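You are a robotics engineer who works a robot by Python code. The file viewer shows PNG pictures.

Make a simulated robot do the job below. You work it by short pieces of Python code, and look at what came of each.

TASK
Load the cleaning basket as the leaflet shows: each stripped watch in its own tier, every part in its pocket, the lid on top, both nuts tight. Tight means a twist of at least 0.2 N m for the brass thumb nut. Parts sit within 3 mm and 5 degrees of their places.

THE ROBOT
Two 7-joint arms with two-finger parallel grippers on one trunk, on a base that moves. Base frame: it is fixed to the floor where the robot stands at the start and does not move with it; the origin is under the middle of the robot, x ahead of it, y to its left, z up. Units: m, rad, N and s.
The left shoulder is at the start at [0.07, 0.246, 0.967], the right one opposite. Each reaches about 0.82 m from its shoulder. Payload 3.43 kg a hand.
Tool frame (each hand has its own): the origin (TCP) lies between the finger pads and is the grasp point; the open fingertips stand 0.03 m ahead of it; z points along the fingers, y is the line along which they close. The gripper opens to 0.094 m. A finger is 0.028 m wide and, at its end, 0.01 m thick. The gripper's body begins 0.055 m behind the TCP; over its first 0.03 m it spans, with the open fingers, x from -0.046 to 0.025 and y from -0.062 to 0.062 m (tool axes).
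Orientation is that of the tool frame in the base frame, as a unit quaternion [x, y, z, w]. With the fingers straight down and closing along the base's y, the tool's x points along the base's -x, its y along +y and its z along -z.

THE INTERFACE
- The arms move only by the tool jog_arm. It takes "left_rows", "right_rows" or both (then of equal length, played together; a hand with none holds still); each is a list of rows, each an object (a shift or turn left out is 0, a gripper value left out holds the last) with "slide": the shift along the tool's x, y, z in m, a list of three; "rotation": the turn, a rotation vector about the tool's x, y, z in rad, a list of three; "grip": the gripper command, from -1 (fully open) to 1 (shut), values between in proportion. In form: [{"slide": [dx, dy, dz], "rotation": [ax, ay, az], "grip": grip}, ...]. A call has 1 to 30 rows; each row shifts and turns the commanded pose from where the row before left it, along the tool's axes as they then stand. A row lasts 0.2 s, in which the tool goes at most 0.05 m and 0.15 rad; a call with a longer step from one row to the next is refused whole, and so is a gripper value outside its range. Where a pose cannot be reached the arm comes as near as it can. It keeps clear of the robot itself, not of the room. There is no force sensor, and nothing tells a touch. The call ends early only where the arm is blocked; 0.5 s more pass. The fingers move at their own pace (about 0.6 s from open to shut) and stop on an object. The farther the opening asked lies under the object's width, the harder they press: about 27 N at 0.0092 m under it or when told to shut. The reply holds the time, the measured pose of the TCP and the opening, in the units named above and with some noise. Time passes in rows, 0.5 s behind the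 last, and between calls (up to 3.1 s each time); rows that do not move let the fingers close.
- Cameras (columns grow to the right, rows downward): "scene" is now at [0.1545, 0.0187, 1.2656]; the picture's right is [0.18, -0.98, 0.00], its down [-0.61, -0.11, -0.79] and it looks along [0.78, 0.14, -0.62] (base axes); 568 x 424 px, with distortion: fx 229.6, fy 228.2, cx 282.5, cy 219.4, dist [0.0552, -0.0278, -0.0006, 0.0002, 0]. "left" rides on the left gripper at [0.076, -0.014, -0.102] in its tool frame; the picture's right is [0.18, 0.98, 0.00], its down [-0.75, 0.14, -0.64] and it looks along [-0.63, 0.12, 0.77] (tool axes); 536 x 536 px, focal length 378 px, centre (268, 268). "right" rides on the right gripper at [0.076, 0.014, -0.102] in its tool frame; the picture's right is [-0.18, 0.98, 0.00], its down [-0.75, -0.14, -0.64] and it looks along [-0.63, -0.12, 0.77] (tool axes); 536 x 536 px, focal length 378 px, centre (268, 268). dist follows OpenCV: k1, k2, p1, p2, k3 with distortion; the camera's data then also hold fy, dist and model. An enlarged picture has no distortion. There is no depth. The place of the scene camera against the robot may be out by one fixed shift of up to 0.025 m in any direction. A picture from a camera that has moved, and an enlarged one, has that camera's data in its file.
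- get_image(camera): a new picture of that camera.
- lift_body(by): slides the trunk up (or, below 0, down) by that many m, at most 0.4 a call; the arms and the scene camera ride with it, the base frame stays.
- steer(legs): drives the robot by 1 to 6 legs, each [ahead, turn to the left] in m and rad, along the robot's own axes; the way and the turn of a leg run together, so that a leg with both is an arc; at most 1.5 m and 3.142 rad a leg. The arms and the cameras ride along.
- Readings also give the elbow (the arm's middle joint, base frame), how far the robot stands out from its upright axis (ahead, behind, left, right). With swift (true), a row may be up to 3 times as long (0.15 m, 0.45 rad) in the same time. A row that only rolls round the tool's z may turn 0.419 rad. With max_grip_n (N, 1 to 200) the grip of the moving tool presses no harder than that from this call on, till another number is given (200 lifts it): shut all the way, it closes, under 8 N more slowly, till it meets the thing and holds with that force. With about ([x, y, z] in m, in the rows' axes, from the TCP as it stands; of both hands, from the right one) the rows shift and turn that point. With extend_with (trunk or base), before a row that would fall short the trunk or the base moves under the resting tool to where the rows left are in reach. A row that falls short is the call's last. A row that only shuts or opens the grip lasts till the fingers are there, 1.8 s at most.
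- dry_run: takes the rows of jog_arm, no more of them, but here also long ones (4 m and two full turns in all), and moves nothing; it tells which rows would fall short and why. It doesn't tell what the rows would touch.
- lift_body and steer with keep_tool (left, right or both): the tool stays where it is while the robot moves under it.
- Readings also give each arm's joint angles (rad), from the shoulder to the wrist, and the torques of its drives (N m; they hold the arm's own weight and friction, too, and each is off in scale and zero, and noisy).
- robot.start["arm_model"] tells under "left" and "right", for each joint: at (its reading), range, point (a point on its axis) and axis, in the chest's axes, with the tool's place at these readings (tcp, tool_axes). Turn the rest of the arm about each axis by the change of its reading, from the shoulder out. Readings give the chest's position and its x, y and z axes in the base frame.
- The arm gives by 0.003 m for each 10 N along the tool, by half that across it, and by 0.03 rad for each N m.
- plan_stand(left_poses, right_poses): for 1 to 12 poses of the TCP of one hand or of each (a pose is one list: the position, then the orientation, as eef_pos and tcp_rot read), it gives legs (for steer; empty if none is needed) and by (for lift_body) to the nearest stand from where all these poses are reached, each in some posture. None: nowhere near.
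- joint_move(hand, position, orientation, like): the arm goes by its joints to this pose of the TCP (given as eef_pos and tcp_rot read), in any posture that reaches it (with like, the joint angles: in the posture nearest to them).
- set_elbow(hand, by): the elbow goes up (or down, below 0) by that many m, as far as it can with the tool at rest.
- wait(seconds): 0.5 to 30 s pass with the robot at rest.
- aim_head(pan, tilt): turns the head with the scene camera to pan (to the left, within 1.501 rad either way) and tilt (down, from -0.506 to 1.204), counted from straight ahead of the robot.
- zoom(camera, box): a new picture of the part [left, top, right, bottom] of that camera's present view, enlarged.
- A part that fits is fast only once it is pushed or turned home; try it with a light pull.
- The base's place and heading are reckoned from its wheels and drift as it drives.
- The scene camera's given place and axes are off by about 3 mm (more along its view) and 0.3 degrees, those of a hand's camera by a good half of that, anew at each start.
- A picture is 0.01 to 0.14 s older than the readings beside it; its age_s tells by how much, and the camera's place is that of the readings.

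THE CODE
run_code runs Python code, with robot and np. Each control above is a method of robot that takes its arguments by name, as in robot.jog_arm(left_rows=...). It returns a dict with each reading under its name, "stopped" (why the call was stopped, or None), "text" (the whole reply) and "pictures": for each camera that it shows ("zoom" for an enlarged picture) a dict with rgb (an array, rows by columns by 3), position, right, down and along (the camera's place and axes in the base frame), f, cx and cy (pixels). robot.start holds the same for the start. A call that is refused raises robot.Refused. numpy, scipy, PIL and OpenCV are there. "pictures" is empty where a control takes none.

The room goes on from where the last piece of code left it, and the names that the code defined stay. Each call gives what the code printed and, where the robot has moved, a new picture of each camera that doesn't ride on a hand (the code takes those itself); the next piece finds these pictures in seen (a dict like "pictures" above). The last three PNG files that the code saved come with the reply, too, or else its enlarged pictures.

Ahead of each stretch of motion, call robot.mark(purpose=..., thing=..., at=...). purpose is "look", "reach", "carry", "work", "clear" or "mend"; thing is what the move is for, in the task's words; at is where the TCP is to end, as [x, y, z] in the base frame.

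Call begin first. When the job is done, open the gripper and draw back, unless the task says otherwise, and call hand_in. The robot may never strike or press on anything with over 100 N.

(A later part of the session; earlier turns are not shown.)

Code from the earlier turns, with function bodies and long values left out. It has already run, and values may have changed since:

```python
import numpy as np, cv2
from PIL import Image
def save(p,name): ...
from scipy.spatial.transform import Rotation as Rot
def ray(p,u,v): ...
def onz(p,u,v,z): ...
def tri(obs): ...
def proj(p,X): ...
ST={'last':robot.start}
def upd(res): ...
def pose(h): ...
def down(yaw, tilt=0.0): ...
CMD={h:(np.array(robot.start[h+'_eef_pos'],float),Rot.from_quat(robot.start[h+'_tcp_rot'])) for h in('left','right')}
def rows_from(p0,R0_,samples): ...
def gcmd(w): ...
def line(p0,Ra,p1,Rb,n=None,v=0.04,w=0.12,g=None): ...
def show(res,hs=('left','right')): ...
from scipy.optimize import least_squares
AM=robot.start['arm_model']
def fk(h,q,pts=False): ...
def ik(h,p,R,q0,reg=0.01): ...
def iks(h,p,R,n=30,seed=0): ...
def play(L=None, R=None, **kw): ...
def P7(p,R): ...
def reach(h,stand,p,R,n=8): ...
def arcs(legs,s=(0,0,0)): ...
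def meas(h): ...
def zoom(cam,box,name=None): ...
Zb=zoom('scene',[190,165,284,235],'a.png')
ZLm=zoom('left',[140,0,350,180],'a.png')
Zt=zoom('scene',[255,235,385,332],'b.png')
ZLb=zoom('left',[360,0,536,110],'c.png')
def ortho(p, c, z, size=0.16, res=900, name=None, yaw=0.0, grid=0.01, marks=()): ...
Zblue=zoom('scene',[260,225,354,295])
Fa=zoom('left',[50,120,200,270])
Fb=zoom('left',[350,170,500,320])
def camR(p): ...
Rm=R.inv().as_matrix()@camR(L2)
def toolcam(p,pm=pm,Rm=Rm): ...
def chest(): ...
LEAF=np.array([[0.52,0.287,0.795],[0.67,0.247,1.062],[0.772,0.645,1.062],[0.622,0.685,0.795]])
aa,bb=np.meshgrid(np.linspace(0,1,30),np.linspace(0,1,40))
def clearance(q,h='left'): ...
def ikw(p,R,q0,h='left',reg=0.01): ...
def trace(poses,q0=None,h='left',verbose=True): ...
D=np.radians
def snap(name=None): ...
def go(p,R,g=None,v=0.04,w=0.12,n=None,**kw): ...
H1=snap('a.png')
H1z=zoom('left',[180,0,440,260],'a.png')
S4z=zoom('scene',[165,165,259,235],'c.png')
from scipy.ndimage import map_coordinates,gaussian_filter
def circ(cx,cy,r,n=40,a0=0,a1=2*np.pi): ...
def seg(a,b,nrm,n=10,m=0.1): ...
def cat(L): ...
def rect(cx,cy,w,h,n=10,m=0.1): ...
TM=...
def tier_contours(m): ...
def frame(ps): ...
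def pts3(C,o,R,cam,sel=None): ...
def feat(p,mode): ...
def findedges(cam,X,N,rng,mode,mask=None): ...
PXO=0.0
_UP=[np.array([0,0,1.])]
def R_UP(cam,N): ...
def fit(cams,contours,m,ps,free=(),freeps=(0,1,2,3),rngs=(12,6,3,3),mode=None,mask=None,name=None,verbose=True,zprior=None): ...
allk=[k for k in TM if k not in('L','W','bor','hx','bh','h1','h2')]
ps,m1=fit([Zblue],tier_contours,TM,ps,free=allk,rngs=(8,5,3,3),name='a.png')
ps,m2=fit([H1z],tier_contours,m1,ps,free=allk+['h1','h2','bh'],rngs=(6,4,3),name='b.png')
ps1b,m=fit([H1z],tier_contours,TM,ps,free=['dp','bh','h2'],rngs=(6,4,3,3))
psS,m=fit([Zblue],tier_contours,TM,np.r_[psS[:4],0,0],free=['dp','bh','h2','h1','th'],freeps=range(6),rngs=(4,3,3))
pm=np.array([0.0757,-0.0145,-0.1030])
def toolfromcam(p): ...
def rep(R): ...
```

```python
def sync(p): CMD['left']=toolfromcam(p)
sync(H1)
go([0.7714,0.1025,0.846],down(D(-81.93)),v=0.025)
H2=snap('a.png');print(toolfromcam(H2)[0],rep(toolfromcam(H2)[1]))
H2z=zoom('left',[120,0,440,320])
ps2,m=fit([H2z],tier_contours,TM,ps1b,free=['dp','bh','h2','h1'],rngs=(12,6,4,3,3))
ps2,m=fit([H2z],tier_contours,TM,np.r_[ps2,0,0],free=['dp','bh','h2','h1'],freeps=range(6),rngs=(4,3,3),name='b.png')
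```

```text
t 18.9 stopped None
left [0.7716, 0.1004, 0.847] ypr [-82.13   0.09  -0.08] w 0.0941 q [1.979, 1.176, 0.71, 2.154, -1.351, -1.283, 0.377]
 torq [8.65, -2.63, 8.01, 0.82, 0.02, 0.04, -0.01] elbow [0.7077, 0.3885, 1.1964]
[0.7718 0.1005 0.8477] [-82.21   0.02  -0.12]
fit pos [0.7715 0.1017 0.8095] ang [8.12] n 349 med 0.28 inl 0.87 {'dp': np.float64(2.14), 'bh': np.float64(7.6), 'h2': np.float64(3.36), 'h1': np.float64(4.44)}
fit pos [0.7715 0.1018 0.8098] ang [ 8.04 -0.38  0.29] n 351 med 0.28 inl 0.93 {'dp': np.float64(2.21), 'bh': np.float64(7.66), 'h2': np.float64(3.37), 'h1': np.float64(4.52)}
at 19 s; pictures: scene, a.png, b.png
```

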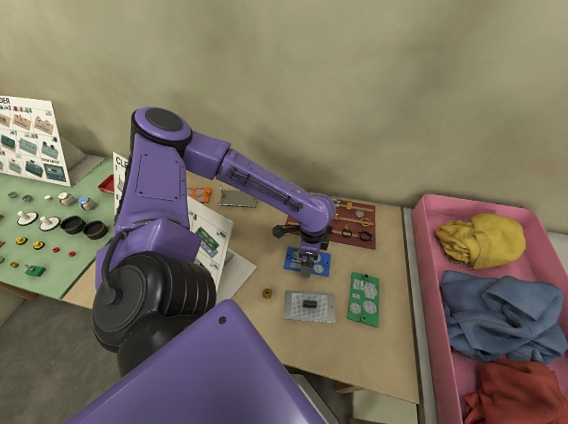

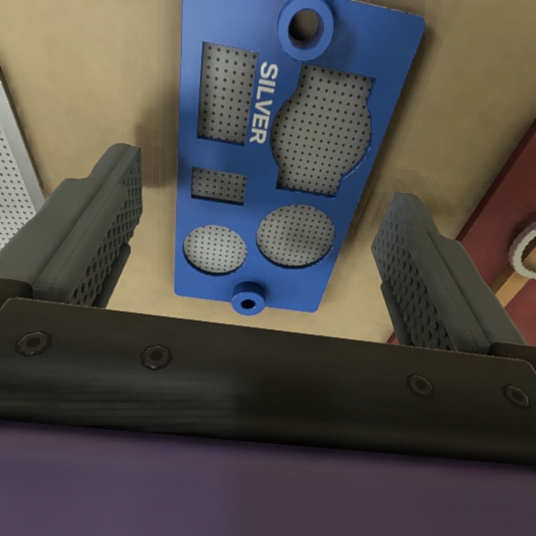

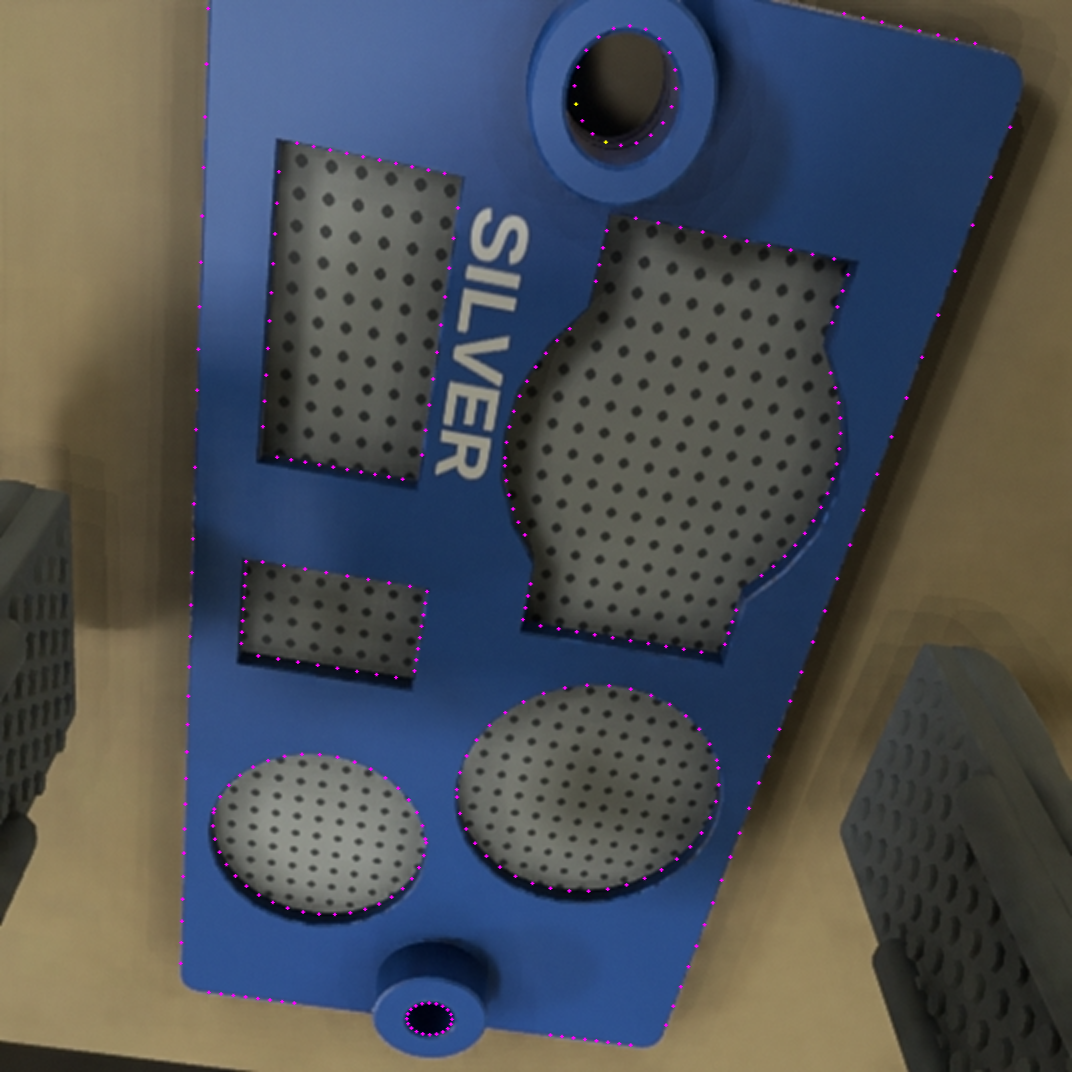

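```python
for i in range(3):
    p=snap();print(toolfromcam(p)[0],rep(toolfromcam(p)[1]))
    pz=zoom('left',[120,0,440,320]);print(toolfromcam(pz)[0]);_=fit([pz],tier_contours,dict(TM,h1=5.0,h2=3.4,dp=2.2),ps2[:4],rngs=(4,3,3))
    res=upd(robot.wait(seconds=0.5));show(res,('left',))
```

```text
[0.7718 0.1005 0.8477] [-82.21   0.02  -0.12]
[0.7718 0.1005 0.8477]
fit pos [0.7715 0.1017 0.8095] ang [8.1] n 343 med 0.33 inl 0.87 {}
t 19.4 stopped None
left [0.7715, 0.1004, 0.8469] ypr [-82.13   0.09  -0.08] w 0.0941 q [1.979, 1.178, 0.71, 2.154, -1.353, -1.283, 0.379]
[0.7717 0.1005 0.8476] [-82.18  -0.03  -0.1 ]
[0.7717 0.1005 0.8476]
fit pos [0.7715 0.1017 0.8096] ang [8.12] n 342 med 0.31 inl 0.86 {}
t 19.9 stopped None
left [0.7715, 0.1004, 0.847] ypr [-82.13   0.09  -0.08] w 0.0941 q [1.981, 1.178, 0.71, 2.154, -1.353, -1.283, 0.379]
[0.7717 0.1005 0.8477] [-82.17  -0.04  -0.09]
[0.7717 0.1005 0.8477]
fit pos [0.7715 0.1017 0.8096] ang [8.11] n 342 med 0.31 inl 0.86 {}
t 20.4 stopped None
left [0.7715, 0.1004, 0.847] ypr [-82.13   0.09  -0.08] w 0.0941 q [1.981, 1.178, 0.71, 2.154, -1.353, -1.283, 0.379]
at 20 s; pictures: scene, 062_zoom.png, 065_zoom.png, 068_zoom.png
```

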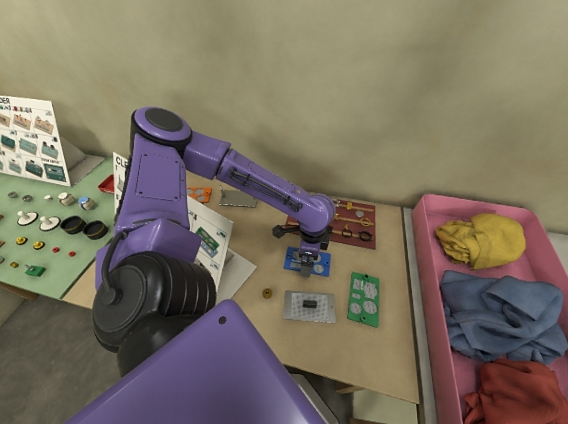

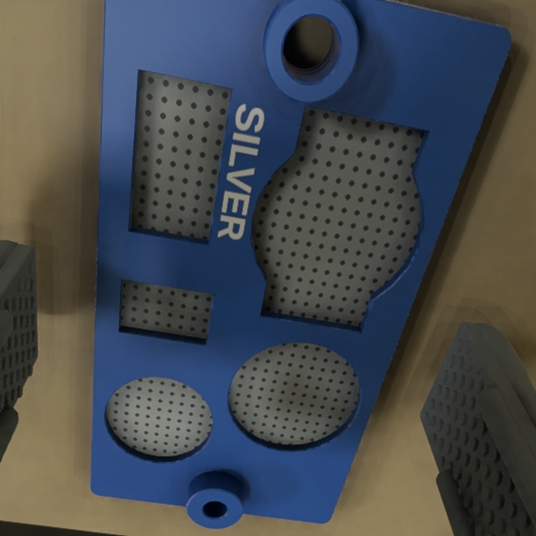

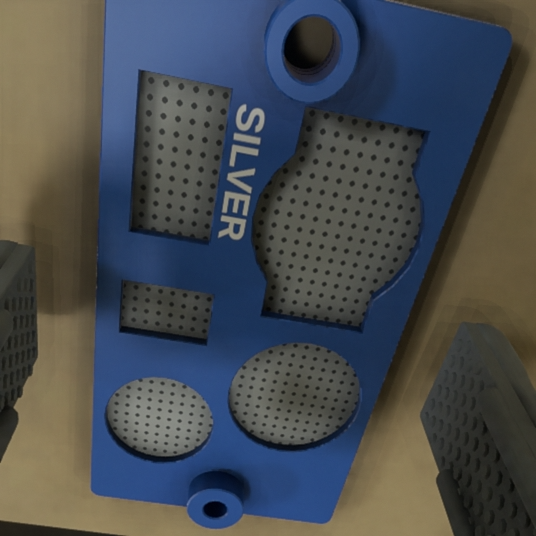

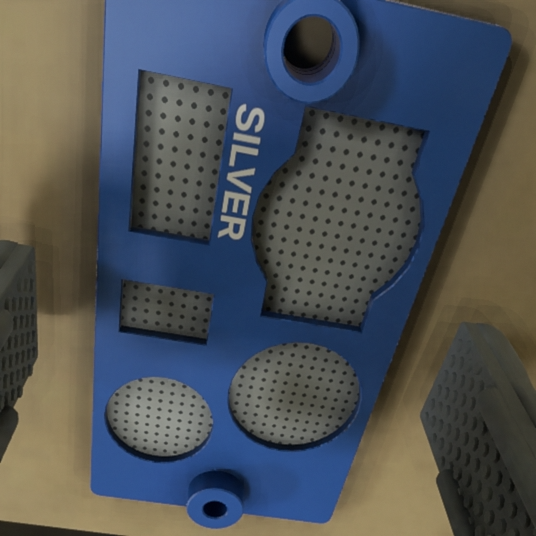

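```python
TM.update(h1=5.0,h2=3.4,dp=2.3,bh=7.6)
sync(p)
go([0.7715,0.1017,0.8338],down(D(-81.9)),n=3,g=gcmd(0.086))
H3=snap();print(toolfromcam(H3)[0],rep(toolfromcam(H3)[1]))
H3z=zoom('left',[120,0,440,320])
ps3,m=fit([H3z],tier_contours,TM,ps2[:4],rngs=(12,6,4,3,3))
Fa2=zoom('left',[50,120,200,270],'a.png');Fb2=zoom('left',[350,170,500,320],'b.png')
zoom('scene',[270,225,364,295],'c.png');
```

```text
t 21.4 stopped None
left [0.7724, 0.1019, 0.8334] ypr [-81.56   0.09  -0.07] w 0.086 q [1.948, 1.159, 0.7, 2.131, -1.386, -1.237, 0.377]
 torq [8.47, -3.12, 8.02, 0.41, -0.04, 0.06, -0.01] elbow [0.7128, 0.3865, 1.1917]
[0.7721 0.1029 0.8332] [-81.56   0.15  -0.05]
fit pos [0.7711 0.1028 0.8088] ang [8.17] n 306 med 0.37 inl 0.77 {}
at 21 s; pictures: scene, a.png, b.png, c.png
```

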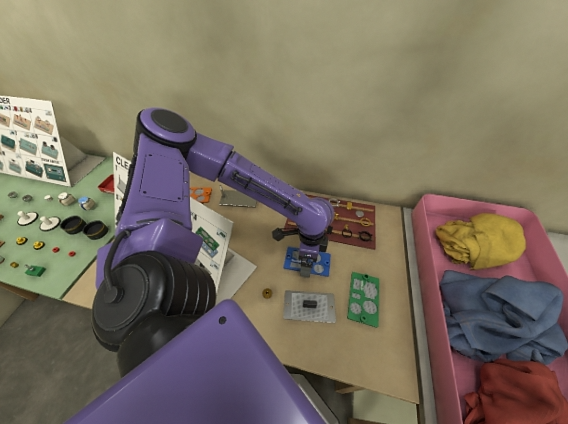

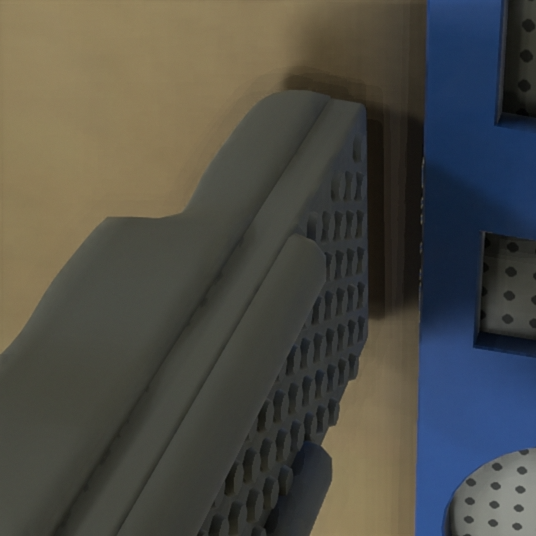

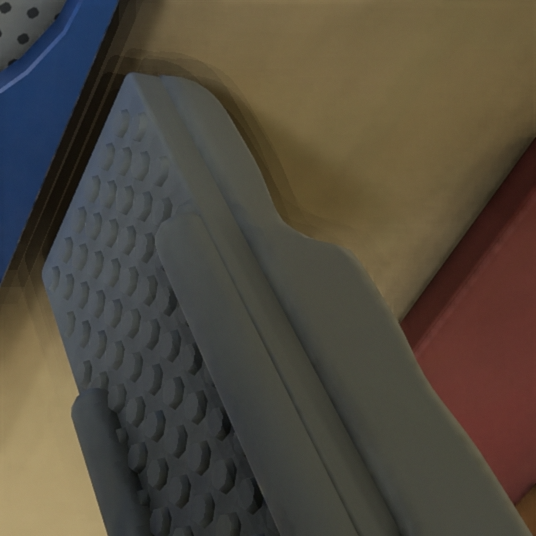

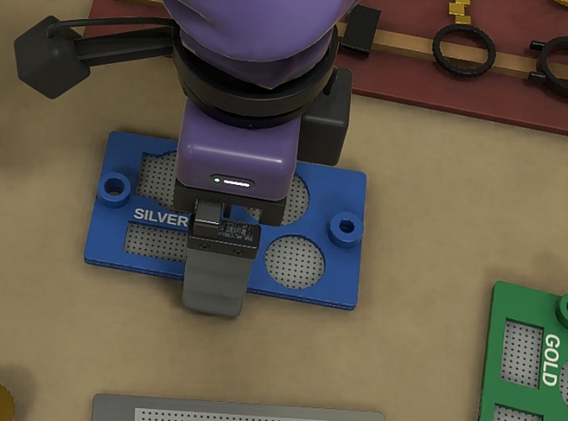

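```python
def intool(p,ps):
    # pose of a fitted thing in the (camera-derived) tool frame
    t,R=toolfromcam(p);o,Ro=frame(ps);return R.inv().apply(o-t),R.inv()*Rot.from_matrix(Ro)
def hit(P_,uv,z):
    o,d=ray(toolcam(P_,pm,Rm),*uv);return o+d*(z-o[2])/d[2]
for a,b,P_ in(((324,97),(367,105),Fa),((331,337),(368,337),Fa),((165,79),(130,73),Fb),((74,277),(43,272),Fb)):
    print(hit(P_,a,0.03),hit(P_,b,0.03)-hit(P_,a,0.03))
def grip(g,**kw):
    p,R=CMD['left'];res=play([(p,R,g)],**kw);show(res,('left',));return res
grip(1.0)
H4=snap('a.png');H4z=zoom('left',[120,0,440,320])
ps4,m=fit([H4z],tier_contours,TM,np.r_[ps3,0,0],freeps=range(6),rngs=(12,6,4,3,3))
o,R=intool(H4,ps4);print(o,R.as_euler('xyz',degrees=True))
Fa3=zoom('left',[80,120,230,270],'b.png');Fb3=zoom('left',[320,170,470,320],'c.png')
```

```text
[ 0.0141 -0.05    0.03  ] [-0.0001  0.0043  0.    ]
[-0.0147 -0.05    0.03  ] [0.0008 0.0042 0.    ]
[0.0139 0.0481 0.03  ] [-0.     -0.0041  0.    ]
[-0.0137  0.0479  0.03  ] [ 0.    -0.004  0.   ]
t 22.3 stopped None
left [0.7724, 0.102, 0.8333] ypr [-81.56   0.09  -0.07] w 0.0757 q [1.946, 1.159, 0.7, 2.131, -1.388, -1.237, 0.377]
fit pos [0.7707 0.1029 0.8091] ang [ 8.15 -0.34  0.38] n 305 med 0.31 inl 0.85 {}
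[ 0.     -0.0015  0.0239] [ 179.6893   -0.2444 -179.7259]
at 22 s; pictures: scene, a.png, b.png, c.png
```

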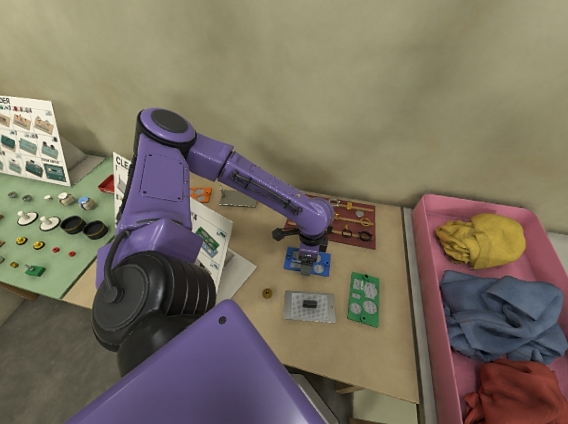

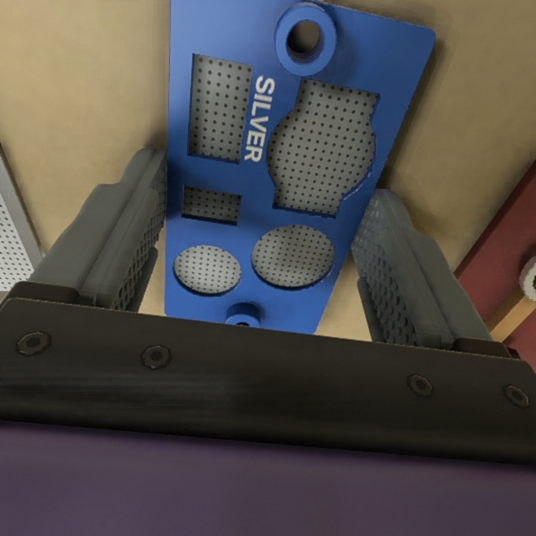

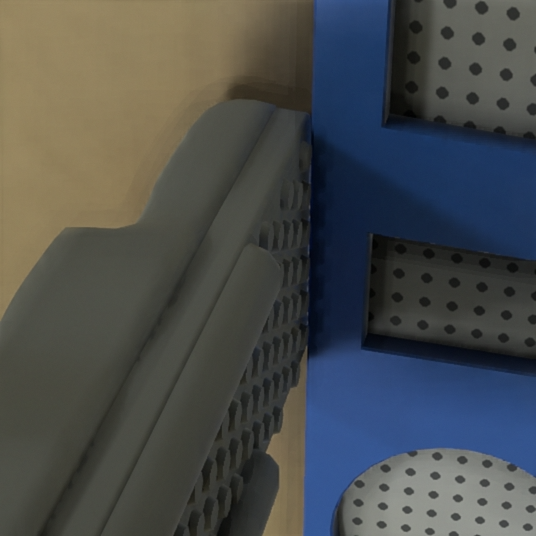

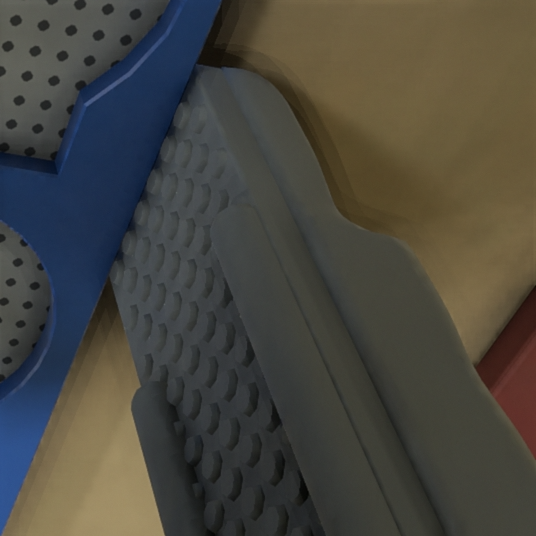

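```python
print(hit(Fa3,(311,113),0.03)-hit(Fa,(324,97),0.03),hit(Fb3,(195,66),0.03)-hit(Fb,(165,79),0.03))
pm=np.array([0.0757,-0.0132,-0.1030])
Zb2=zoom('scene',[195,165,289,235])
Image.fromarray(cv2.resize(Zb2['rgb'][100:280,130:410],None,fx=4,fy=4,interpolation=cv2.INTER_CUBIC)).save('a.png')
Image.fromarray(cv2.resize(Zb['rgb'][100:280,160:440],None,fx=4,fy=4,interpolation=cv2.INTER_CUBIC)).save('b.png')
Image.fromarray(cv2.resize(ZLb['rgb'][0:200,0:460],None,fx=2.5,fy=2.5,interpolation=cv2.INTER_CUBIC)).save('c.png')
```

```text
[0.     0.0094 0.    ] [-0.0001 -0.0089  0.    ]
at 22 s; pictures: a.png, b.png, c.png
```

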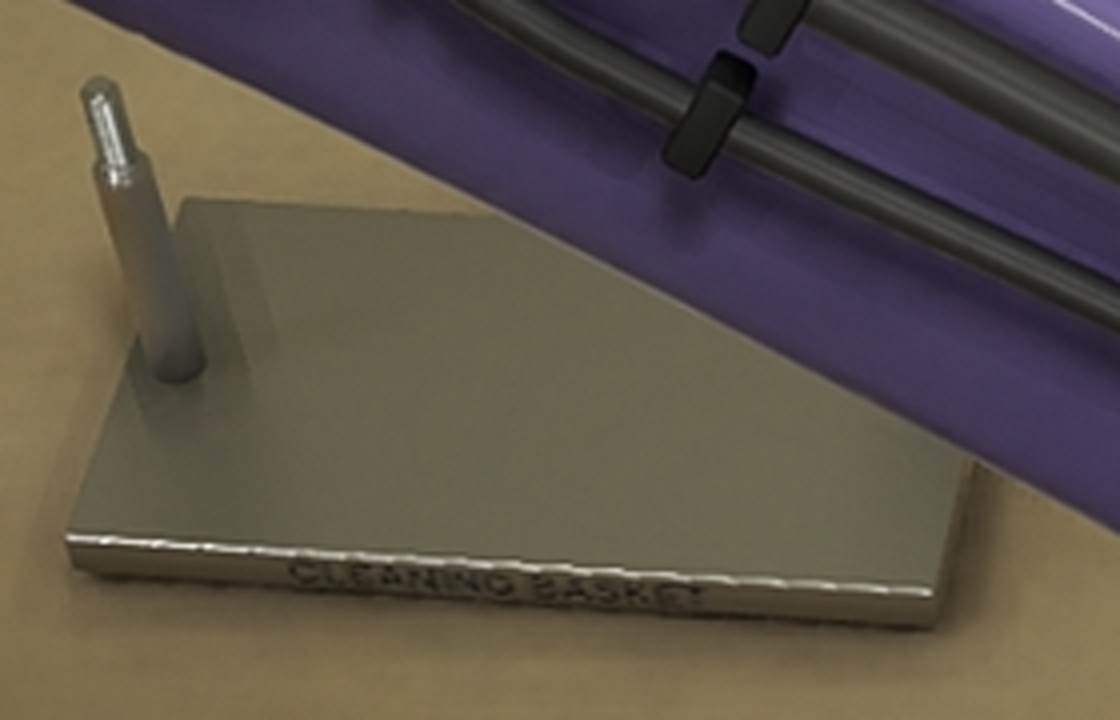

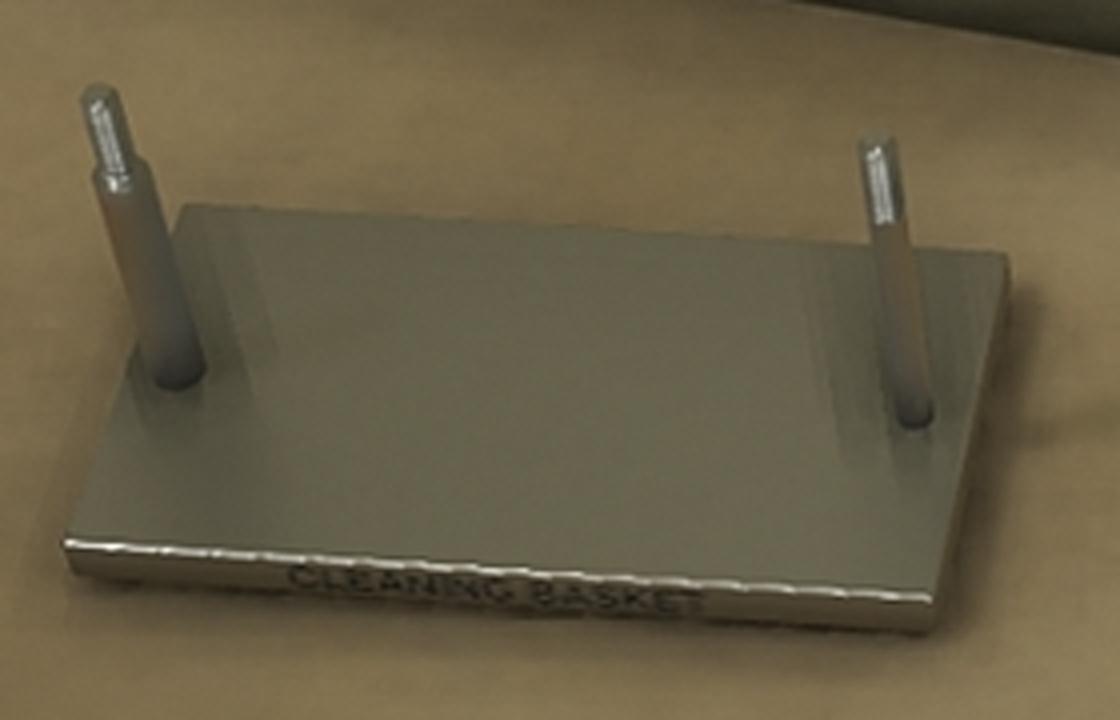

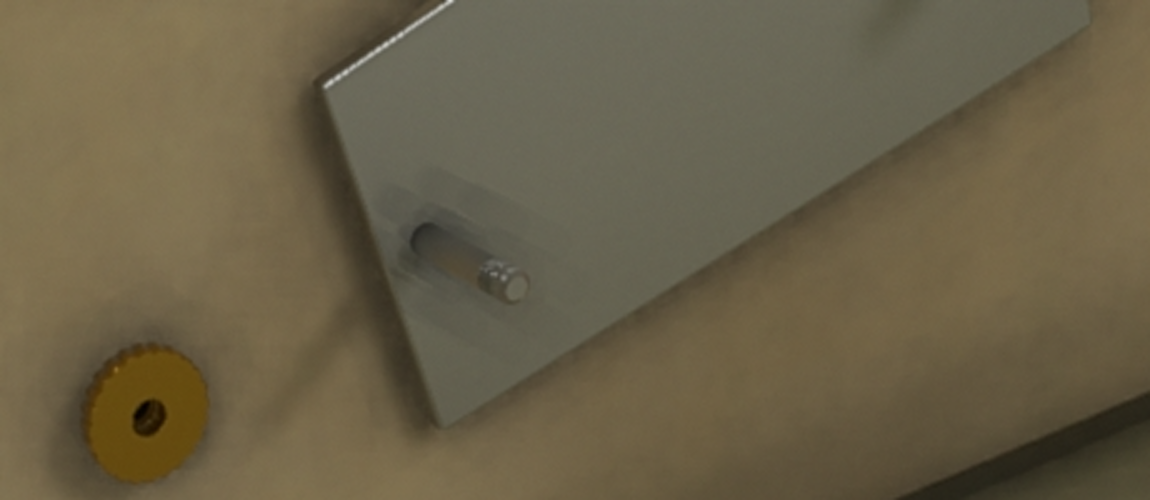

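```python
def un(pts,o,k): return (np.array(pts,float)+.5)/k-.5+np.array(o)
def ptfit(obs,x0,model,verbose=True):
    def res(x): return np.concatenate([(proj(cam,model(x)[idx])-uv).ravel() for cam,idx,uv in obs])
    s=least_squares(res,x0,x_scale=1e-3)
    if verbose: print(s.x.round(5),'res',s.fun.round(1))
    return s.x
def basemodel(x):
    o,R=frame(x[:4]);hx,H,th=x[4:7]
    P=np.array([[-.068,.038,0],[.068,.038,0],[-.068,-.038,0],[.068,-.038,0],[-.068,-.038,-th],[.068,-.038,-th],[-hx,0,0],[hx,0,0],[-hx,0,H],[hx,0,H]])
    return P@R.T+o
uvb=un([(184,204),(1009,255),(63,543),(934,600),(74,574),(931,632),(179,370),(914,415),(98,93),(875,141)],(160,100),4)
xb=ptfit([(Zb,list(range(10)),uvb)],[0.94,0.407,0.81,D(14.4),0.06,0.06,0.008],basemodel);print(np.degrees(xb[3]))
uvl=un([(1093,22),(441,430),(320,86),(427,239),(516,288)],(0,0),2.5)
xl=ptfit([(ZLb,[0,1,3,7,9],uvl)],xb[:4],lambda x:basemodel(np.r_[x,xb[4:]]));print(np.degrees(xl[3]))
xl=ptfit([(ZLb,[0,1,3,7,9],uvl)],xb[[0,1,3]],lambda x:basemodel(np.r_[x[:2],0.812,x[2],xb[4:]]));print(np.degrees(xl[2]))
xb2=ptfit([(Zb,list(range(10)),uvb)],xb[[0,1,3,4,5,6]],lambda x:basemodel(np.r_[x[:2],0.811,x[2:]]));print(np.degrees(xb2[2]))
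ps,m=fit([Zblue],tier_contours,TM,psS[:4],free=['hx','bh','h2','h1'],rngs=(4,3,3))
ps,m=fit([H2z],tier_contours,TM,ps2,free=['hx','bh','h2'],freeps=range(6),rngs=(4,3,3))
```

```text
[0.9369 0.4061 0.8066 0.249  0.0592 0.0602 0.007 ] res [-0.1 -0.8 -0.8 -0.7  0.2  0.2 -0.9  0.3 -0.1  0.   0.9 -0.1  0.   0.3  0.1  0.9  0.4 -0.1  0.3 -0.1]
14.268539030033493
[0.94   0.4139 0.8081 0.2517] res [-0.1  0.1  1.   0.6  0.4 -0.1 -1.1 -0.3 -0.2 -0.1]
14.422828723244328
[0.9391 0.4127 0.2503] res [ 1.1  0.   0.7  1.1 -0.  -0.6 -1.4 -0.3 -0.3  0. ]
14.338993567540793
[0.9334 0.4037 0.2484 0.0588 0.0597 0.0069] res [-0.7 -1.3 -0.  -1.  -0.7  0.3 -0.2  0.7 -1.   0.   1.6  0.1  0.1  0.1  0.1  0.8  0.4 -0.1  0.3 -0. ]
14.230392658014663
fit pos [0.7631 0.0904 0.8088] ang [8.25] n 358 med 0.12 inl 1.00 {'hx': np.float64(59.05), 'bh': np.float64(8.48), 'h2': np.float64(3.49), 'h1': np.float64(5.02)}
fit pos [0.7715 0.1018 0.8099] ang [ 8.03 -0.39  0.32] n 352 med 0.28 inl 0.92 {'hx': np.float64(59.43), 'bh': np.float64(8.17), 'h2': np.float64(3.37)}
at 22 s; pictures: none, as the robot has not moved
```

```python
TM.update(hx=59,bh=8.4,h1=5.0,h2=3.5)
def overlay(cam,curves,name,k=2,crop=None):
    im=cv2.resize(cam['rgb'],None,fx=k,fy=k,interpolation=cv2.INTER_CUBIC)
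    for X in curves:
        for u in proj(cam,X):
            if np.all(np.abs(u)<5000): cv2.circle(im,tuple(int(round(((x+.5)*k-.5)*16)) for x in u),18,(255,0,255),-1,cv2.LINE_AA,4)
    if crop: im=im[int(crop[1]*k):int(crop[3]*k),int(crop[0]*k):int(crop[2]*k)]
    Image.fromarray(im).save(name)
psB0=np.array([0.7713,0.1023,0.8090,D(8.1)])
o,R=frame(psB0);out=np.c_[rect(0,0,136,76,60,0)[0],np.zeros(240)]/1000@R.T+o
overlay(ZLm,[out],'a.png',k=6,crop=(110,0,230,50))
print(proj(ZLm,np.array([[.068,.038,0]])@R.T+o))
```

```text
[[158.585  27.925]]
at 22 s; pictures: a.png
```

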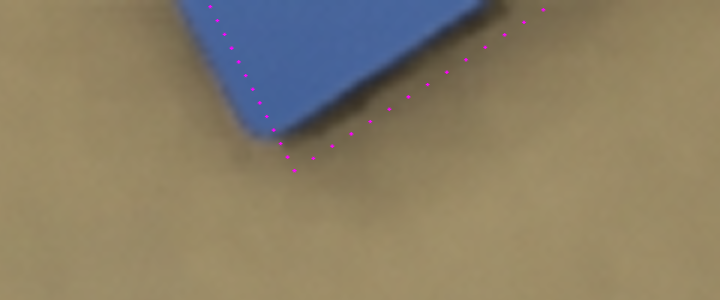

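```python
cr=un([(255,150)],(110,0),6)[0];print(onz(ZLm,*cr,0.809),(np.array([[.068,.038,0]])@R.T+o))
RAW={}
def corr(p,dr,dt=None):
    # turn the camera about the fingertip point by dr (tool axes)
    t,Rt=toolfromcam(p);Rt=Rt.as_matrix();Dm=Rot.from_rotvec(dr).as_matrix();piv=np.array([0,0,0.03])
    q={k:v for k,v in p.items()};pc=piv+Dm@(pm-piv)+(0 if dt is None else dt)
    q['position']=t+Rt@pc;q['right'],q['down'],q['along']=(Rt@Dm@Rm).T;q['tool']=(t,Rot.from_matrix(Rt));return q
for P_,p0 in((H1z,ps1b),(H2z,ps2),(H3z,ps3),(H4z,ps4)):
    ps,m=fit([P_],tier_contours,TM,np.r_[p0[:4],0,0],freeps=range(6),rngs=(4,3,3));o_,R_=intool(P_,ps);print('   ',o_,R_.as_euler('xyz',degrees=True))
for dr in([0.005,0,0],[0,0.005,0],[0,0,0.005]):
    print(dr,onz(corr(ZLm,dr),*cr,0.809)-onz(corr(ZLm,[0,0,0]),*cr,0.809),onz(corr(ZLb,dr),*uvl[3],0.811)-onz(corr(ZLb,[0,0,0]),*uvl[3],0.811))
```

```text
[0.8157 0.0372 0.809 ] [[0.8185 0.0403 0.809 ]]
fit pos [0.7714 0.1026 0.8094] ang [ 8.06 -0.25  0.5 ] n 330 med 0.28 inl 0.97 {}
    [0.0063 0.0136 0.085 ] [179.7644  -0.5186 179.9735]
fit pos [0.7715 0.1018 0.8099] ang [ 8.05 -0.32  0.28] n 348 med 0.29 inl 0.93 {}
    [0.0014 0.0012 0.0378] [179.7946  -0.2664 179.7398]
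fit pos [0.7711 0.103  0.8091] ang [ 8.17 -0.27  0.43] n 314 med 0.32 inl 0.89 {}
    [0.0002 0.0003 0.0241] [ 179.7737   -0.2763 -179.7249]
fit pos [0.7707 0.1029 0.8092] ang [ 8.15 -0.36  0.39] n 310 med 0.31 inl 0.88 {}
    [ 0.     -0.0002  0.0239] [ 179.6774   -0.2544 -179.7229]
[0.005, 0, 0] [-0.0014 -0.0026  0.    ] [-0.0017 -0.0029  0.    ]
[0, 0.005, 0] [-0.0025  0.0014  0.    ] [-0.0025  0.0015 -0.    ]
[0, 0, 0.005] [-0.0005  0.0002  0.    ] [ 0.0011 -0.0005  0.    ]
at 22 s; pictures: none, as the robot has not moved
```

```python
DR=np.radians([-0.33,-0.18,-0.28])
_snap=snap
def snap(name=None): return corr(_snap(name),DR)
def hz(box,name=None): return corr(zoom('left',box,name),DR)
def sync(p): CMD['left']=p['tool']
def intool(p,ps):
    t,R=p['tool'];o,Ro=frame(ps);return R.inv().apply(o-t),R.inv()*Rot.from_matrix(Ro)
LEAF=LEAF+np.array([0.006,0.010,0.005]);LP=LEAF[0]+aa.reshape(-1,1)*(LEAF[1]-LEAF[0])+bb.reshape(-1,1)*(LEAF[3]-LEAF[0])
xl=ptfit([(corr(ZLb,DR),[0,1,3,7,9],uvl)],xb[[0,1,3]],lambda x:basemodel(np.r_[x[:2],0.811,x[2],0.059,0.06,0.007]));print(np.degrees(xl[2]))
lo,hi=np.array(AM['left']['range']).T
def family(p,R,q0):
    c,Rc=chest();pp=Rc.inv().apply(np.array(p)-c);RR=(Rc.inv()*R).as_matrix();q=np.array(q0)
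    q,_,_=ikw(p,R,q)
    for q3 in np.arange(1.4,-1.2,-0.25):
        def f(x):
            qq=np.r_[x[:2],q3,x[2:]];a,B=fk('left',qq);return np.r_[(a-pp)*5,cv2.Rodrigues(B@RR.T)[0].ravel()]
        s=least_squares(f,np.r_[q[:2],q[3:]]);q=np.r_[s.x[:2],q3,s.x[2:]];d,el=clearance(q)
        print(q.round(2),'cost %.3f'%np.sum(((q-(lo+hi)/2)/(hi-lo))**2),'clear %.3f'%d.min(),el.round(2),'ok' if np.all((q>lo)&(q<hi)) and s.cost<1e-8 else 'NO')
q0=ST['last']['left_joint angles']
print('here');family([0.772,0.102,0.833],down(D(-81.6)),q0)
print('base');family([0.9415,0.4156,0.84],down(D(-75.8)),q0)
```

```text
[0.9415 0.4158 0.2561] res [-0.3 -0.   0.6  0.7  0.2 -0.2 -1.  -0.6  0.4  0.2]
14.672117726945402
here
[ 1.32  1.29  1.4   2.13 -1.43 -1.5   0.42] cost 0.345 clear 0.045 [0.69 0.41 1.13] ok
[ 1.55  1.27  1.15  2.13 -1.42 -1.43  0.41] cost 0.327 clear 0.060 [0.7  0.4  1.15] ok
[ 1.77  1.22  0.9   2.13 -1.41 -1.33  0.4 ] cost 0.317 clear 0.077 [0.71 0.4  1.17] ok
[ 1.99  1.14  0.65  2.13 -1.38 -1.21  0.38] cost 0.313 clear 0.092 [0.71 0.38 1.2 ] ok
[ 2.19  0.97  0.4   2.13 -1.34 -1.    0.33] cost 0.313 clear 0.111 [0.72 0.35 1.24] ok
[ 2.32  0.63  0.15  2.13 -1.19 -0.63  0.18] cost 0.319 clear 0.141 [0.72 0.28 1.31] ok
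[ 2.34  0.05 -0.1   2.14  0.23 -0.24 -1.12] cost 0.400 clear 0.165 [0.68 0.13 1.34] ok
[ 2.22 -0.46 -0.35  2.14  1.54 -0.66 -1.93] cost 0.687 clear 0.165 [0.61 0.01 1.3 ] NO
[ 2.03 -0.76 -0.6   2.14  1.88 -1.01 -1.87] cost 0.831 clear 0.165 [ 0.56 -0.04  1.24] NO
[ 1.82 -0.92 -0.85  2.14  2.07 -1.24 -1.77] cost 0.919 clear 0.165 [ 0.53 -0.06  1.19] NO
[ 1.59 -1.01 -1.1   2.14  2.21 -1.4  -1.68] cost 0.980 clear 0.165 [ 0.51 -0.06  1.16] NO
base
[ 1.34  1.58  1.4   1.35 -1.08 -1.4  -0.67] cost 0.222 clear 0.050 [0.63 0.47 1.15] ok
[ 1.6   1.58  1.15  1.35 -1.08 -1.4  -0.67] cost 0.215 clear 0.049 [0.63 0.47 1.15] ok
[ 1.85  1.59  0.9   1.35 -1.08 -1.41 -0.66] cost 0.221 clear 0.048 [0.63 0.47 1.15] ok
[ 2.11  1.59  0.65  1.35 -1.09 -1.41 -0.66] cost 0.240 clear 0.047 [0.63 0.47 1.15] ok
[ 2.37  1.6   0.4   1.35 -1.1  -1.43 -0.66] cost 0.275 clear 0.045 [0.63 0.47 1.15] ok
[ 2.74  1.7   0.15  1.34 -1.18 -1.54 -0.61] cost 0.369 clear 0.025 [0.62 0.47 1.12] NO
[ 2.74  1.48 -0.1   1.34 -0.99 -1.31 -0.72] cost 0.314 clear 0.067 [0.64 0.46 1.17] NO
[ 3.05  1.54 -0.35  1.35 -1.05 -1.36 -0.69] cost 0.403 clear 0.056 [0.64 0.46 1.16] NO
[ 3.32  1.55 -0.6   1.35 -1.06 -1.38 -0.68] cost 0.487 clear 0.053 [0.64 0.47 1.16] NO
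[ 3.58  1.56 -0.85  1.35 -1.07 -1.38 -0.67] cost 0.580 clear 0.052 [0.63 0.47 1.16] NO
[ 3.83  1.56 -1.1   1.35 -1.07 -1.39 -0.67] cost 0.683 clear 0.051 [0.63 0.47 1.16] NO
at 22 s; pictures: none, as the robot has not moved
```

```python
SOFF=np.array([0.008,0.012,0.0005])
def sc(p):
    q=dict(p);q['position']=p['position']+SOFF;return q
c=onz(sc(S4z),255,168,0.8174);print('orange thin hole',c)
ortho(sc(S4z),c+[0,0.06,0],0.809,size=0.2,name='a.png',res=700)
def opt(p,R,st,q0=(2,1.1,0.7,1.6,-1.2,-1.3,0)):
    x,y,hd,zc=st;Rz=Rot.from_euler('z',hd);c=np.array([x,y,zc]);pp=Rz.inv().apply(np.array(p)-c);RR=(Rz.inv()*R).as_matrix()
    def f(q):
        a,B=fk('left',q);return np.r_[(a-pp)*300,60*cv2.Rodrigues(B@RR.T)[0].ravel(),(q-(lo+hi)/2)/(hi-lo)]
    s=least_squares(f,q0,bounds=(lo,hi));q=s.x
    old=ST['last'];ST['last']=dict(old);ST['last']['chest position']=c;ST['last']['chest axes']=Rz.as_matrix().T
    d,el=clearance(q);ST['last']=old
    return q,np.linalg.norm(s.fun[:3])/300,d,el
keys=[('base',[0.9415,0.4156,0.84],-76),('base0',[0.9415,0.4156,0.845],14),('orange',[0.905,0.585,0.833],-78),('scase',[1.037,0.078,0.84],-85),('sback',[1.02,-0.02,0.836],5),('lid',[0.648,0.062,0.84],-90),('nut',[0.643,0.184,0.835],-130)]
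for st in([0.289,0.045,-0.511,1.167],[0.289,0.045,-0.511,1.255],[0.289,0.045,-0.72,1.255],[0.289,0.045,-0.9,1.255]):
    print(st)
    for n,p,y in keys:
        q,e,d,el=opt(p,down(D(y)),st);print('  ',n,q.round(2),'err %.3f'%e,d.round(2),el.round(2))
```

```text
orange thin hole [0.9198 0.5366 0.8174]
[0.289, 0.045, -0.511, 1.167]
   base [ 1.61  1.58  1.12  1.34 -1.08 -1.39 -0.67] err 0.000 [0.2  0.13 0.05 0.05 0.22 0.22] [0.63 0.47 1.16]
   base0 [ 1.61  1.58  1.15  1.35 -1.08 -1.41  0.91] err 0.000 [0.2  0.13 0.05 0.05 0.22 0.19] [0.63 0.47 1.16]
   orange [ 1.43  1.65  1.16  0.95 -0.84 -1.34 -1.25] err 0.000 [0.2  0.14 0.06 0.03 0.15 0.16] [0.62 0.48 1.15]
   scase [ 1.7   0.48  0.53  0.76 -0.34 -1.24 -0.66] err 0.000 [0.17 0.12 0.15 0.22 0.4  0.39] [0.76 0.2  1.17]
   sback [ 1.6   0.2   0.39  0.52 -0.07 -1.32  0.98] err 0.000 [0.17 0.13 0.17 0.25 0.44 0.41] [0.74 0.13 1.15]
   lid [ 1.84  0.99  0.77  2.42 -1.57 -1.29  0.76] err 0.000 [0.17 0.12 0.08 0.07 0.2  0.14] [0.74 0.34 1.19]
   nut [ 0.96  1.65  1.52  2.51 -1.65 -1.4  -0.4 ] err 0.016 [0.2  0.15 0.07 0.01 0.09 0.1 ] [0.62 0.48 1.16]
[0.289, 0.045, -0.511, 1.255]
   base [ 1.93  1.11  0.06  1.16 -0.43 -0.8  -1.17] err 0.000 [0.24 0.21 0.16 0.15 0.22 0.22] [0.71 0.39 1.27]
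   base0 [ 1.94  0.92 -0.2   1.17  0.03 -0.73  0.14] err 0.000 [0.24 0.22 0.18 0.17 0.22 0.19] [0.73 0.35 1.29]
   orange [ 1.4   1.28  0.4   0.66 -0.02 -1.04 -1.68] err 0.000 [0.24 0.15 0.1  0.08 0.15 0.16] [0.68 0.42 1.21]
   scase [ 1.31  0.28  0.36  0.23  0.05 -1.3  -0.83] err 0.000 [0.21 0.14 0.15 0.22 0.4  0.39] [0.74 0.16 1.16]
   sback [ 1.3   0.1   0.17  0.19  0.2  -1.26  0.87] err 0.010 [0.22 0.16 0.17 0.24 0.43 0.4 ] [0.72 0.11 1.15]
   lid [ 1.56  0.88  0.78  2.23 -1.83 -1.14  0.78] err 0.000 [0.23 0.17 0.11 0.1  0.2  0.14] [0.75 0.31 1.23]
   nut [ 1.52  1.46  0.67  2.38 -2.05 -1.15 -0.27] err 0.000 [0.25 0.18 0.09 0.03 0.08 0.08] [0.65 0.45 1.23]
[0.289, 0.045, -0.72, 1.255]
   base [ 1.26  1.7   1.07  1.23 -0.93 -0.98 -0.97] err 0.000 [0.23 0.18 0.13 0.12 0.22 0.22] [0.68 0.41 1.25]
   base0 [ 1.2   1.71  1.14  1.25 -0.93 -0.99  0.61] err 0.000 [0.23 0.18 0.13 0.12 0.22 0.19] [0.68 0.41 1.25]
   orange [ 2.31  1.74 -0.15  0.62 -0.42 -1.12 -1.64] err 0.000 [0.22 0.14 0.09 0.07 0.15 0.16] [0.68 0.41 1.2 ]
   scase [ 1.62  0.74  0.42  0.9  -0.38 -0.96 -0.77] err 0.000 [0.22 0.2  0.22 0.26 0.4  0.39] [0.79 0.18 1.24]
   sback [ 1.58  0.47  0.29  0.77 -0.13 -0.98  0.87] err 0.000 [0.23 0.21 0.25 0.3  0.44 0.41] [0.78 0.1  1.23]
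   lid [ 1.56  1.2   0.67  2.37 -2.   -1.16  0.86] err 0.000 [0.21 0.17 0.12 0.1  0.2  0.14] [0.77 0.3  1.23]
   nut [ 1.16  1.79  0.88  2.46 -2.24 -1.04 -0.28] err 0.000 [0.23 0.2  0.11 0.03 0.08 0.08] [0.66 0.43 1.25]
[0.289, 0.045, -0.9, 1.255]
   base [ 0.99  1.85  1.06  1.22 -0.61 -0.81 -1.25] err 0.000 [0.23 0.21 0.16 0.15 0.22 0.22] [0.72 0.36 1.27]
   base0 [ 0.86  1.85  1.15  1.23 -0.55 -0.8   0.29] err 0.000 [0.23 0.21 0.17 0.16 0.22 0.19] [0.72 0.36 1.28]
   orange [ 2.36  1.94 -0.23  0.26 -0.22 -1.28 -1.79] err 0.000 [0.2  0.09 0.07 0.07 0.15 0.16] [0.7  0.35 1.16]
   scase [ 1.82  1.    0.19  1.1  -0.42 -0.83 -0.82] err 0.000 [0.23 0.22 0.26 0.29 0.4  0.39] [0.82 0.17 1.27]
   sback [ 1.76  0.69  0.07  1.06 -0.1  -0.79  0.77] err 0.000 [0.25 0.25 0.3  0.33 0.44 0.41] [0.81 0.08 1.27]
   lid [ 1.4   1.55  0.73  2.46 -2.15 -1.18  0.84] err 0.000 [0.21 0.17 0.11 0.1  0.2  0.14] [0.77 0.31 1.23]
   nut [ 0.98  1.98  0.86  2.48 -2.46 -0.85 -0.2 ] err 0.000 [0.24 0.22 0.13 0.04 0.08 0.08] [0.69 0.38 1.29]
at 22 s; pictures: a.png
```

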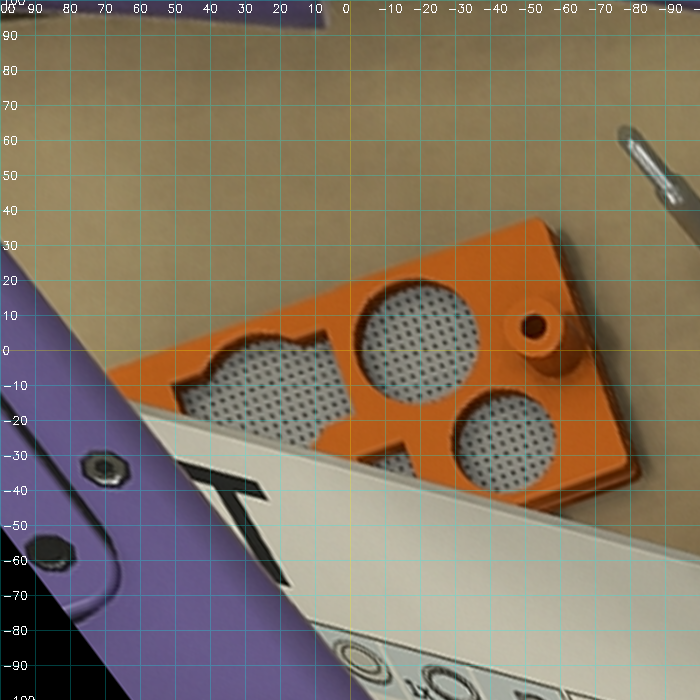

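```python
robot.mark(purpose='carry',thing='blue tier',at=[0.9415,0.4156,0.84])
res=upd(robot.lift_body(by=0.088));show(res,('left',))
res=upd(robot.steer(legs=[[0.0,-0.15]],keep_tool='left'));print(res['text'])
H5=snap('a.png');H5z=hz([120,0,440,320]);t,R=H5['tool']
o5=t+R.apply([0,0,0.0239])
ps5,m=fit([H5z],tier_contours,TM,np.r_[o5,D(rep(R)[0]+90),0,0],freeps=range(6),rngs=(8,4,3,3));o_,R_=intool(H5z,ps5);print(o_,R_.as_euler('xyz',degrees=True))
Zb3=zoom('scene',[150,150,244,220],'b.png')
```

```text
t 24.1 stopped None
left [0.7722, 0.1026, 0.9209] ypr [-81.56   0.09  -0.07] w 0.0757 q [1.913, 1.171, 0.735, 2.131, -1.395, -1.253, 0.38]
time: 26.7
left_eef_pos: [0.7719, 0.1023, 0.9207]
left_tcp_rot: [0.654, 0.757, -0.001, 0.001]
left_width: 0.0757
left_joint angles: [1.998, 1.536, 0.653, 2.248, -1.482, -1.401, 0.401]
left_joint torques: [6.57, -3.82, 8.66, 3.31, 0.12, -0.12, -0.03]
left_elbow: [0.7021, 0.4049, 1.2438]
right_eef_pos: [0.4233, -0.3652, 1.4389]
right_tcp_rot: [0.589, 0.808, 0.004, 0.001]
right_width: 0.0939
right_joint angles: [2.962, 0.773, 0.939, 1.635, 1.424, 2.616, -2.871]
right_joint torques: [6.71, -5.95, 3.08, -4.47, 0.1, 0.03, -0.04]
right_elbow: [0.1272, -0.3739, 1.4735]
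trunk travel left (down, up): [-0.835, 0.005]
robot x, y, heading: [0.2886, 0.0469, -0.658]
stands out: [0.41, 0.272, 0.603, 0.51]
chest position: [0.2888, 0.0449, 1.2552]
chest axes: [[0.7899, -0.6133, 0.0], [0.6133, 0.7899, -0.0003], [0.0002, 0.0002, 1.0]]
head pan, tilt: [0.848, 0.901]
fit pos [0.7705 0.1038 0.898 ] ang [ 8.44 -0.02 -0.27] n 313 med 0.29 inl 0.81 {}
[-0.0001 -0.0002  0.0241] [-179.9931    0.1265 -179.9823]
at 27 s; pictures: scene, a.png, b.png
```

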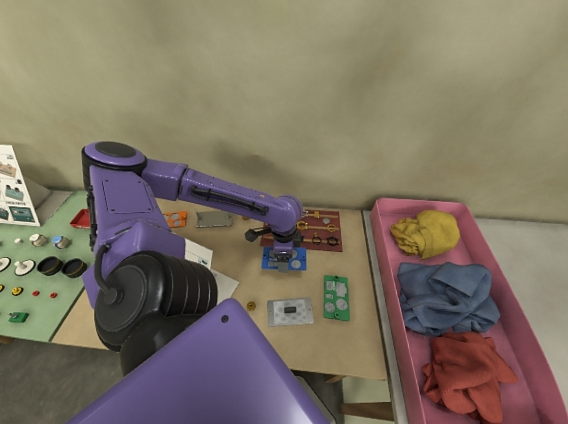

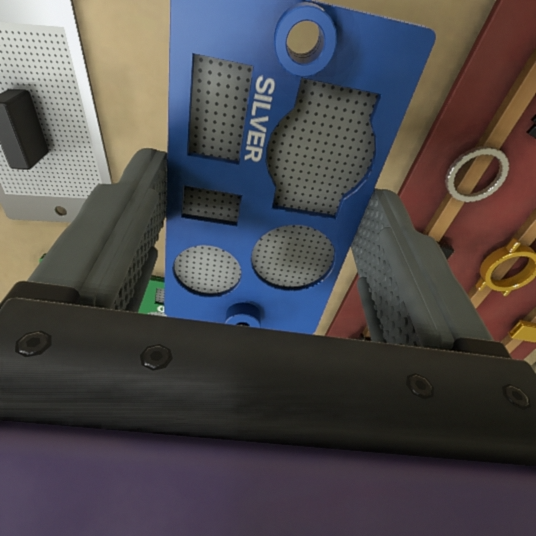

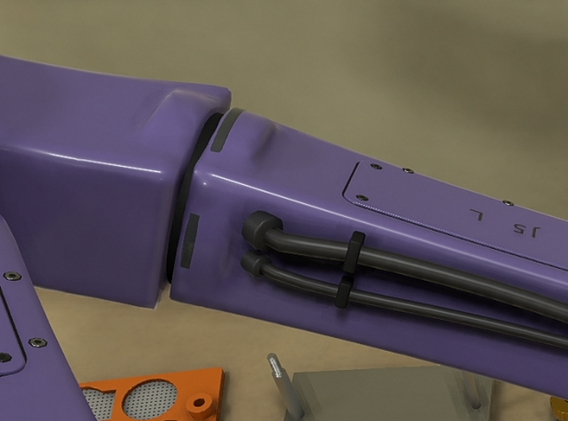

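```python
Zb3=zoom('scene',[168,185,262,255]);Zg3=zoom('scene',[255,240,365,330])
Image.fromarray(cv2.resize(Zb3['rgb'][110:290,140:420],None,fx=4,fy=4,interpolation=cv2.INTER_CUBIC)).save('a.png')
c=onz(Zt,470,275,0.8085);g0,_=fit([Zt],tier_contours,TM,np.r_[c,D(-88)],freeps=(0,1,3),rngs=(14,10,6,4,3))
g0,_=fit([Zt],tier_contours,TM,g0,rngs=(4,3,3))
g1,_=fit([Zg3],tier_contours,TM,g0,freeps=(0,1,3),rngs=(10,6,4,3))
g1,_=fit([Zg3],tier_contours,TM,g1,rngs=(4,3,3),name='b.png')
b1,_=fit([Zg3],tier_contours,TM,np.r_[ps5[:3]-SOFF,ps5[3]],freeps=(0,1,3),rngs=(8,6,4,3));print(ps5[:3]-b1[:3])
overlay(Zb3,[basemodel(np.r_[xb2[:2],0.811,xb2[2:]])],'c.png',k=4,crop=(140,110,420,290))
```

```text
fit pos [ 0.7065 -0.0856  0.8085] ang [-86.77] n 355 med 0.22 inl 0.99 {}
fit pos [ 0.7065 -0.0856  0.8085] ang [-86.77] n 356 med 0.22 inl 0.99 {}
fit pos [ 0.706  -0.0853  0.8085] ang [-86.7] n 350 med 0.17 inl 1.00 {}
fit pos [ 0.7062 -0.0854  0.8079] ang [-86.7] n 353 med 0.17 inl 0.99 {}
fit pos [0.7614 0.0914 0.8975] ang [8.32] n 277 med 0.21 inl 0.94 {}
[0.0091 0.0125 0.0005]
at 27 s; pictures: a.png, b.png, c.png
```

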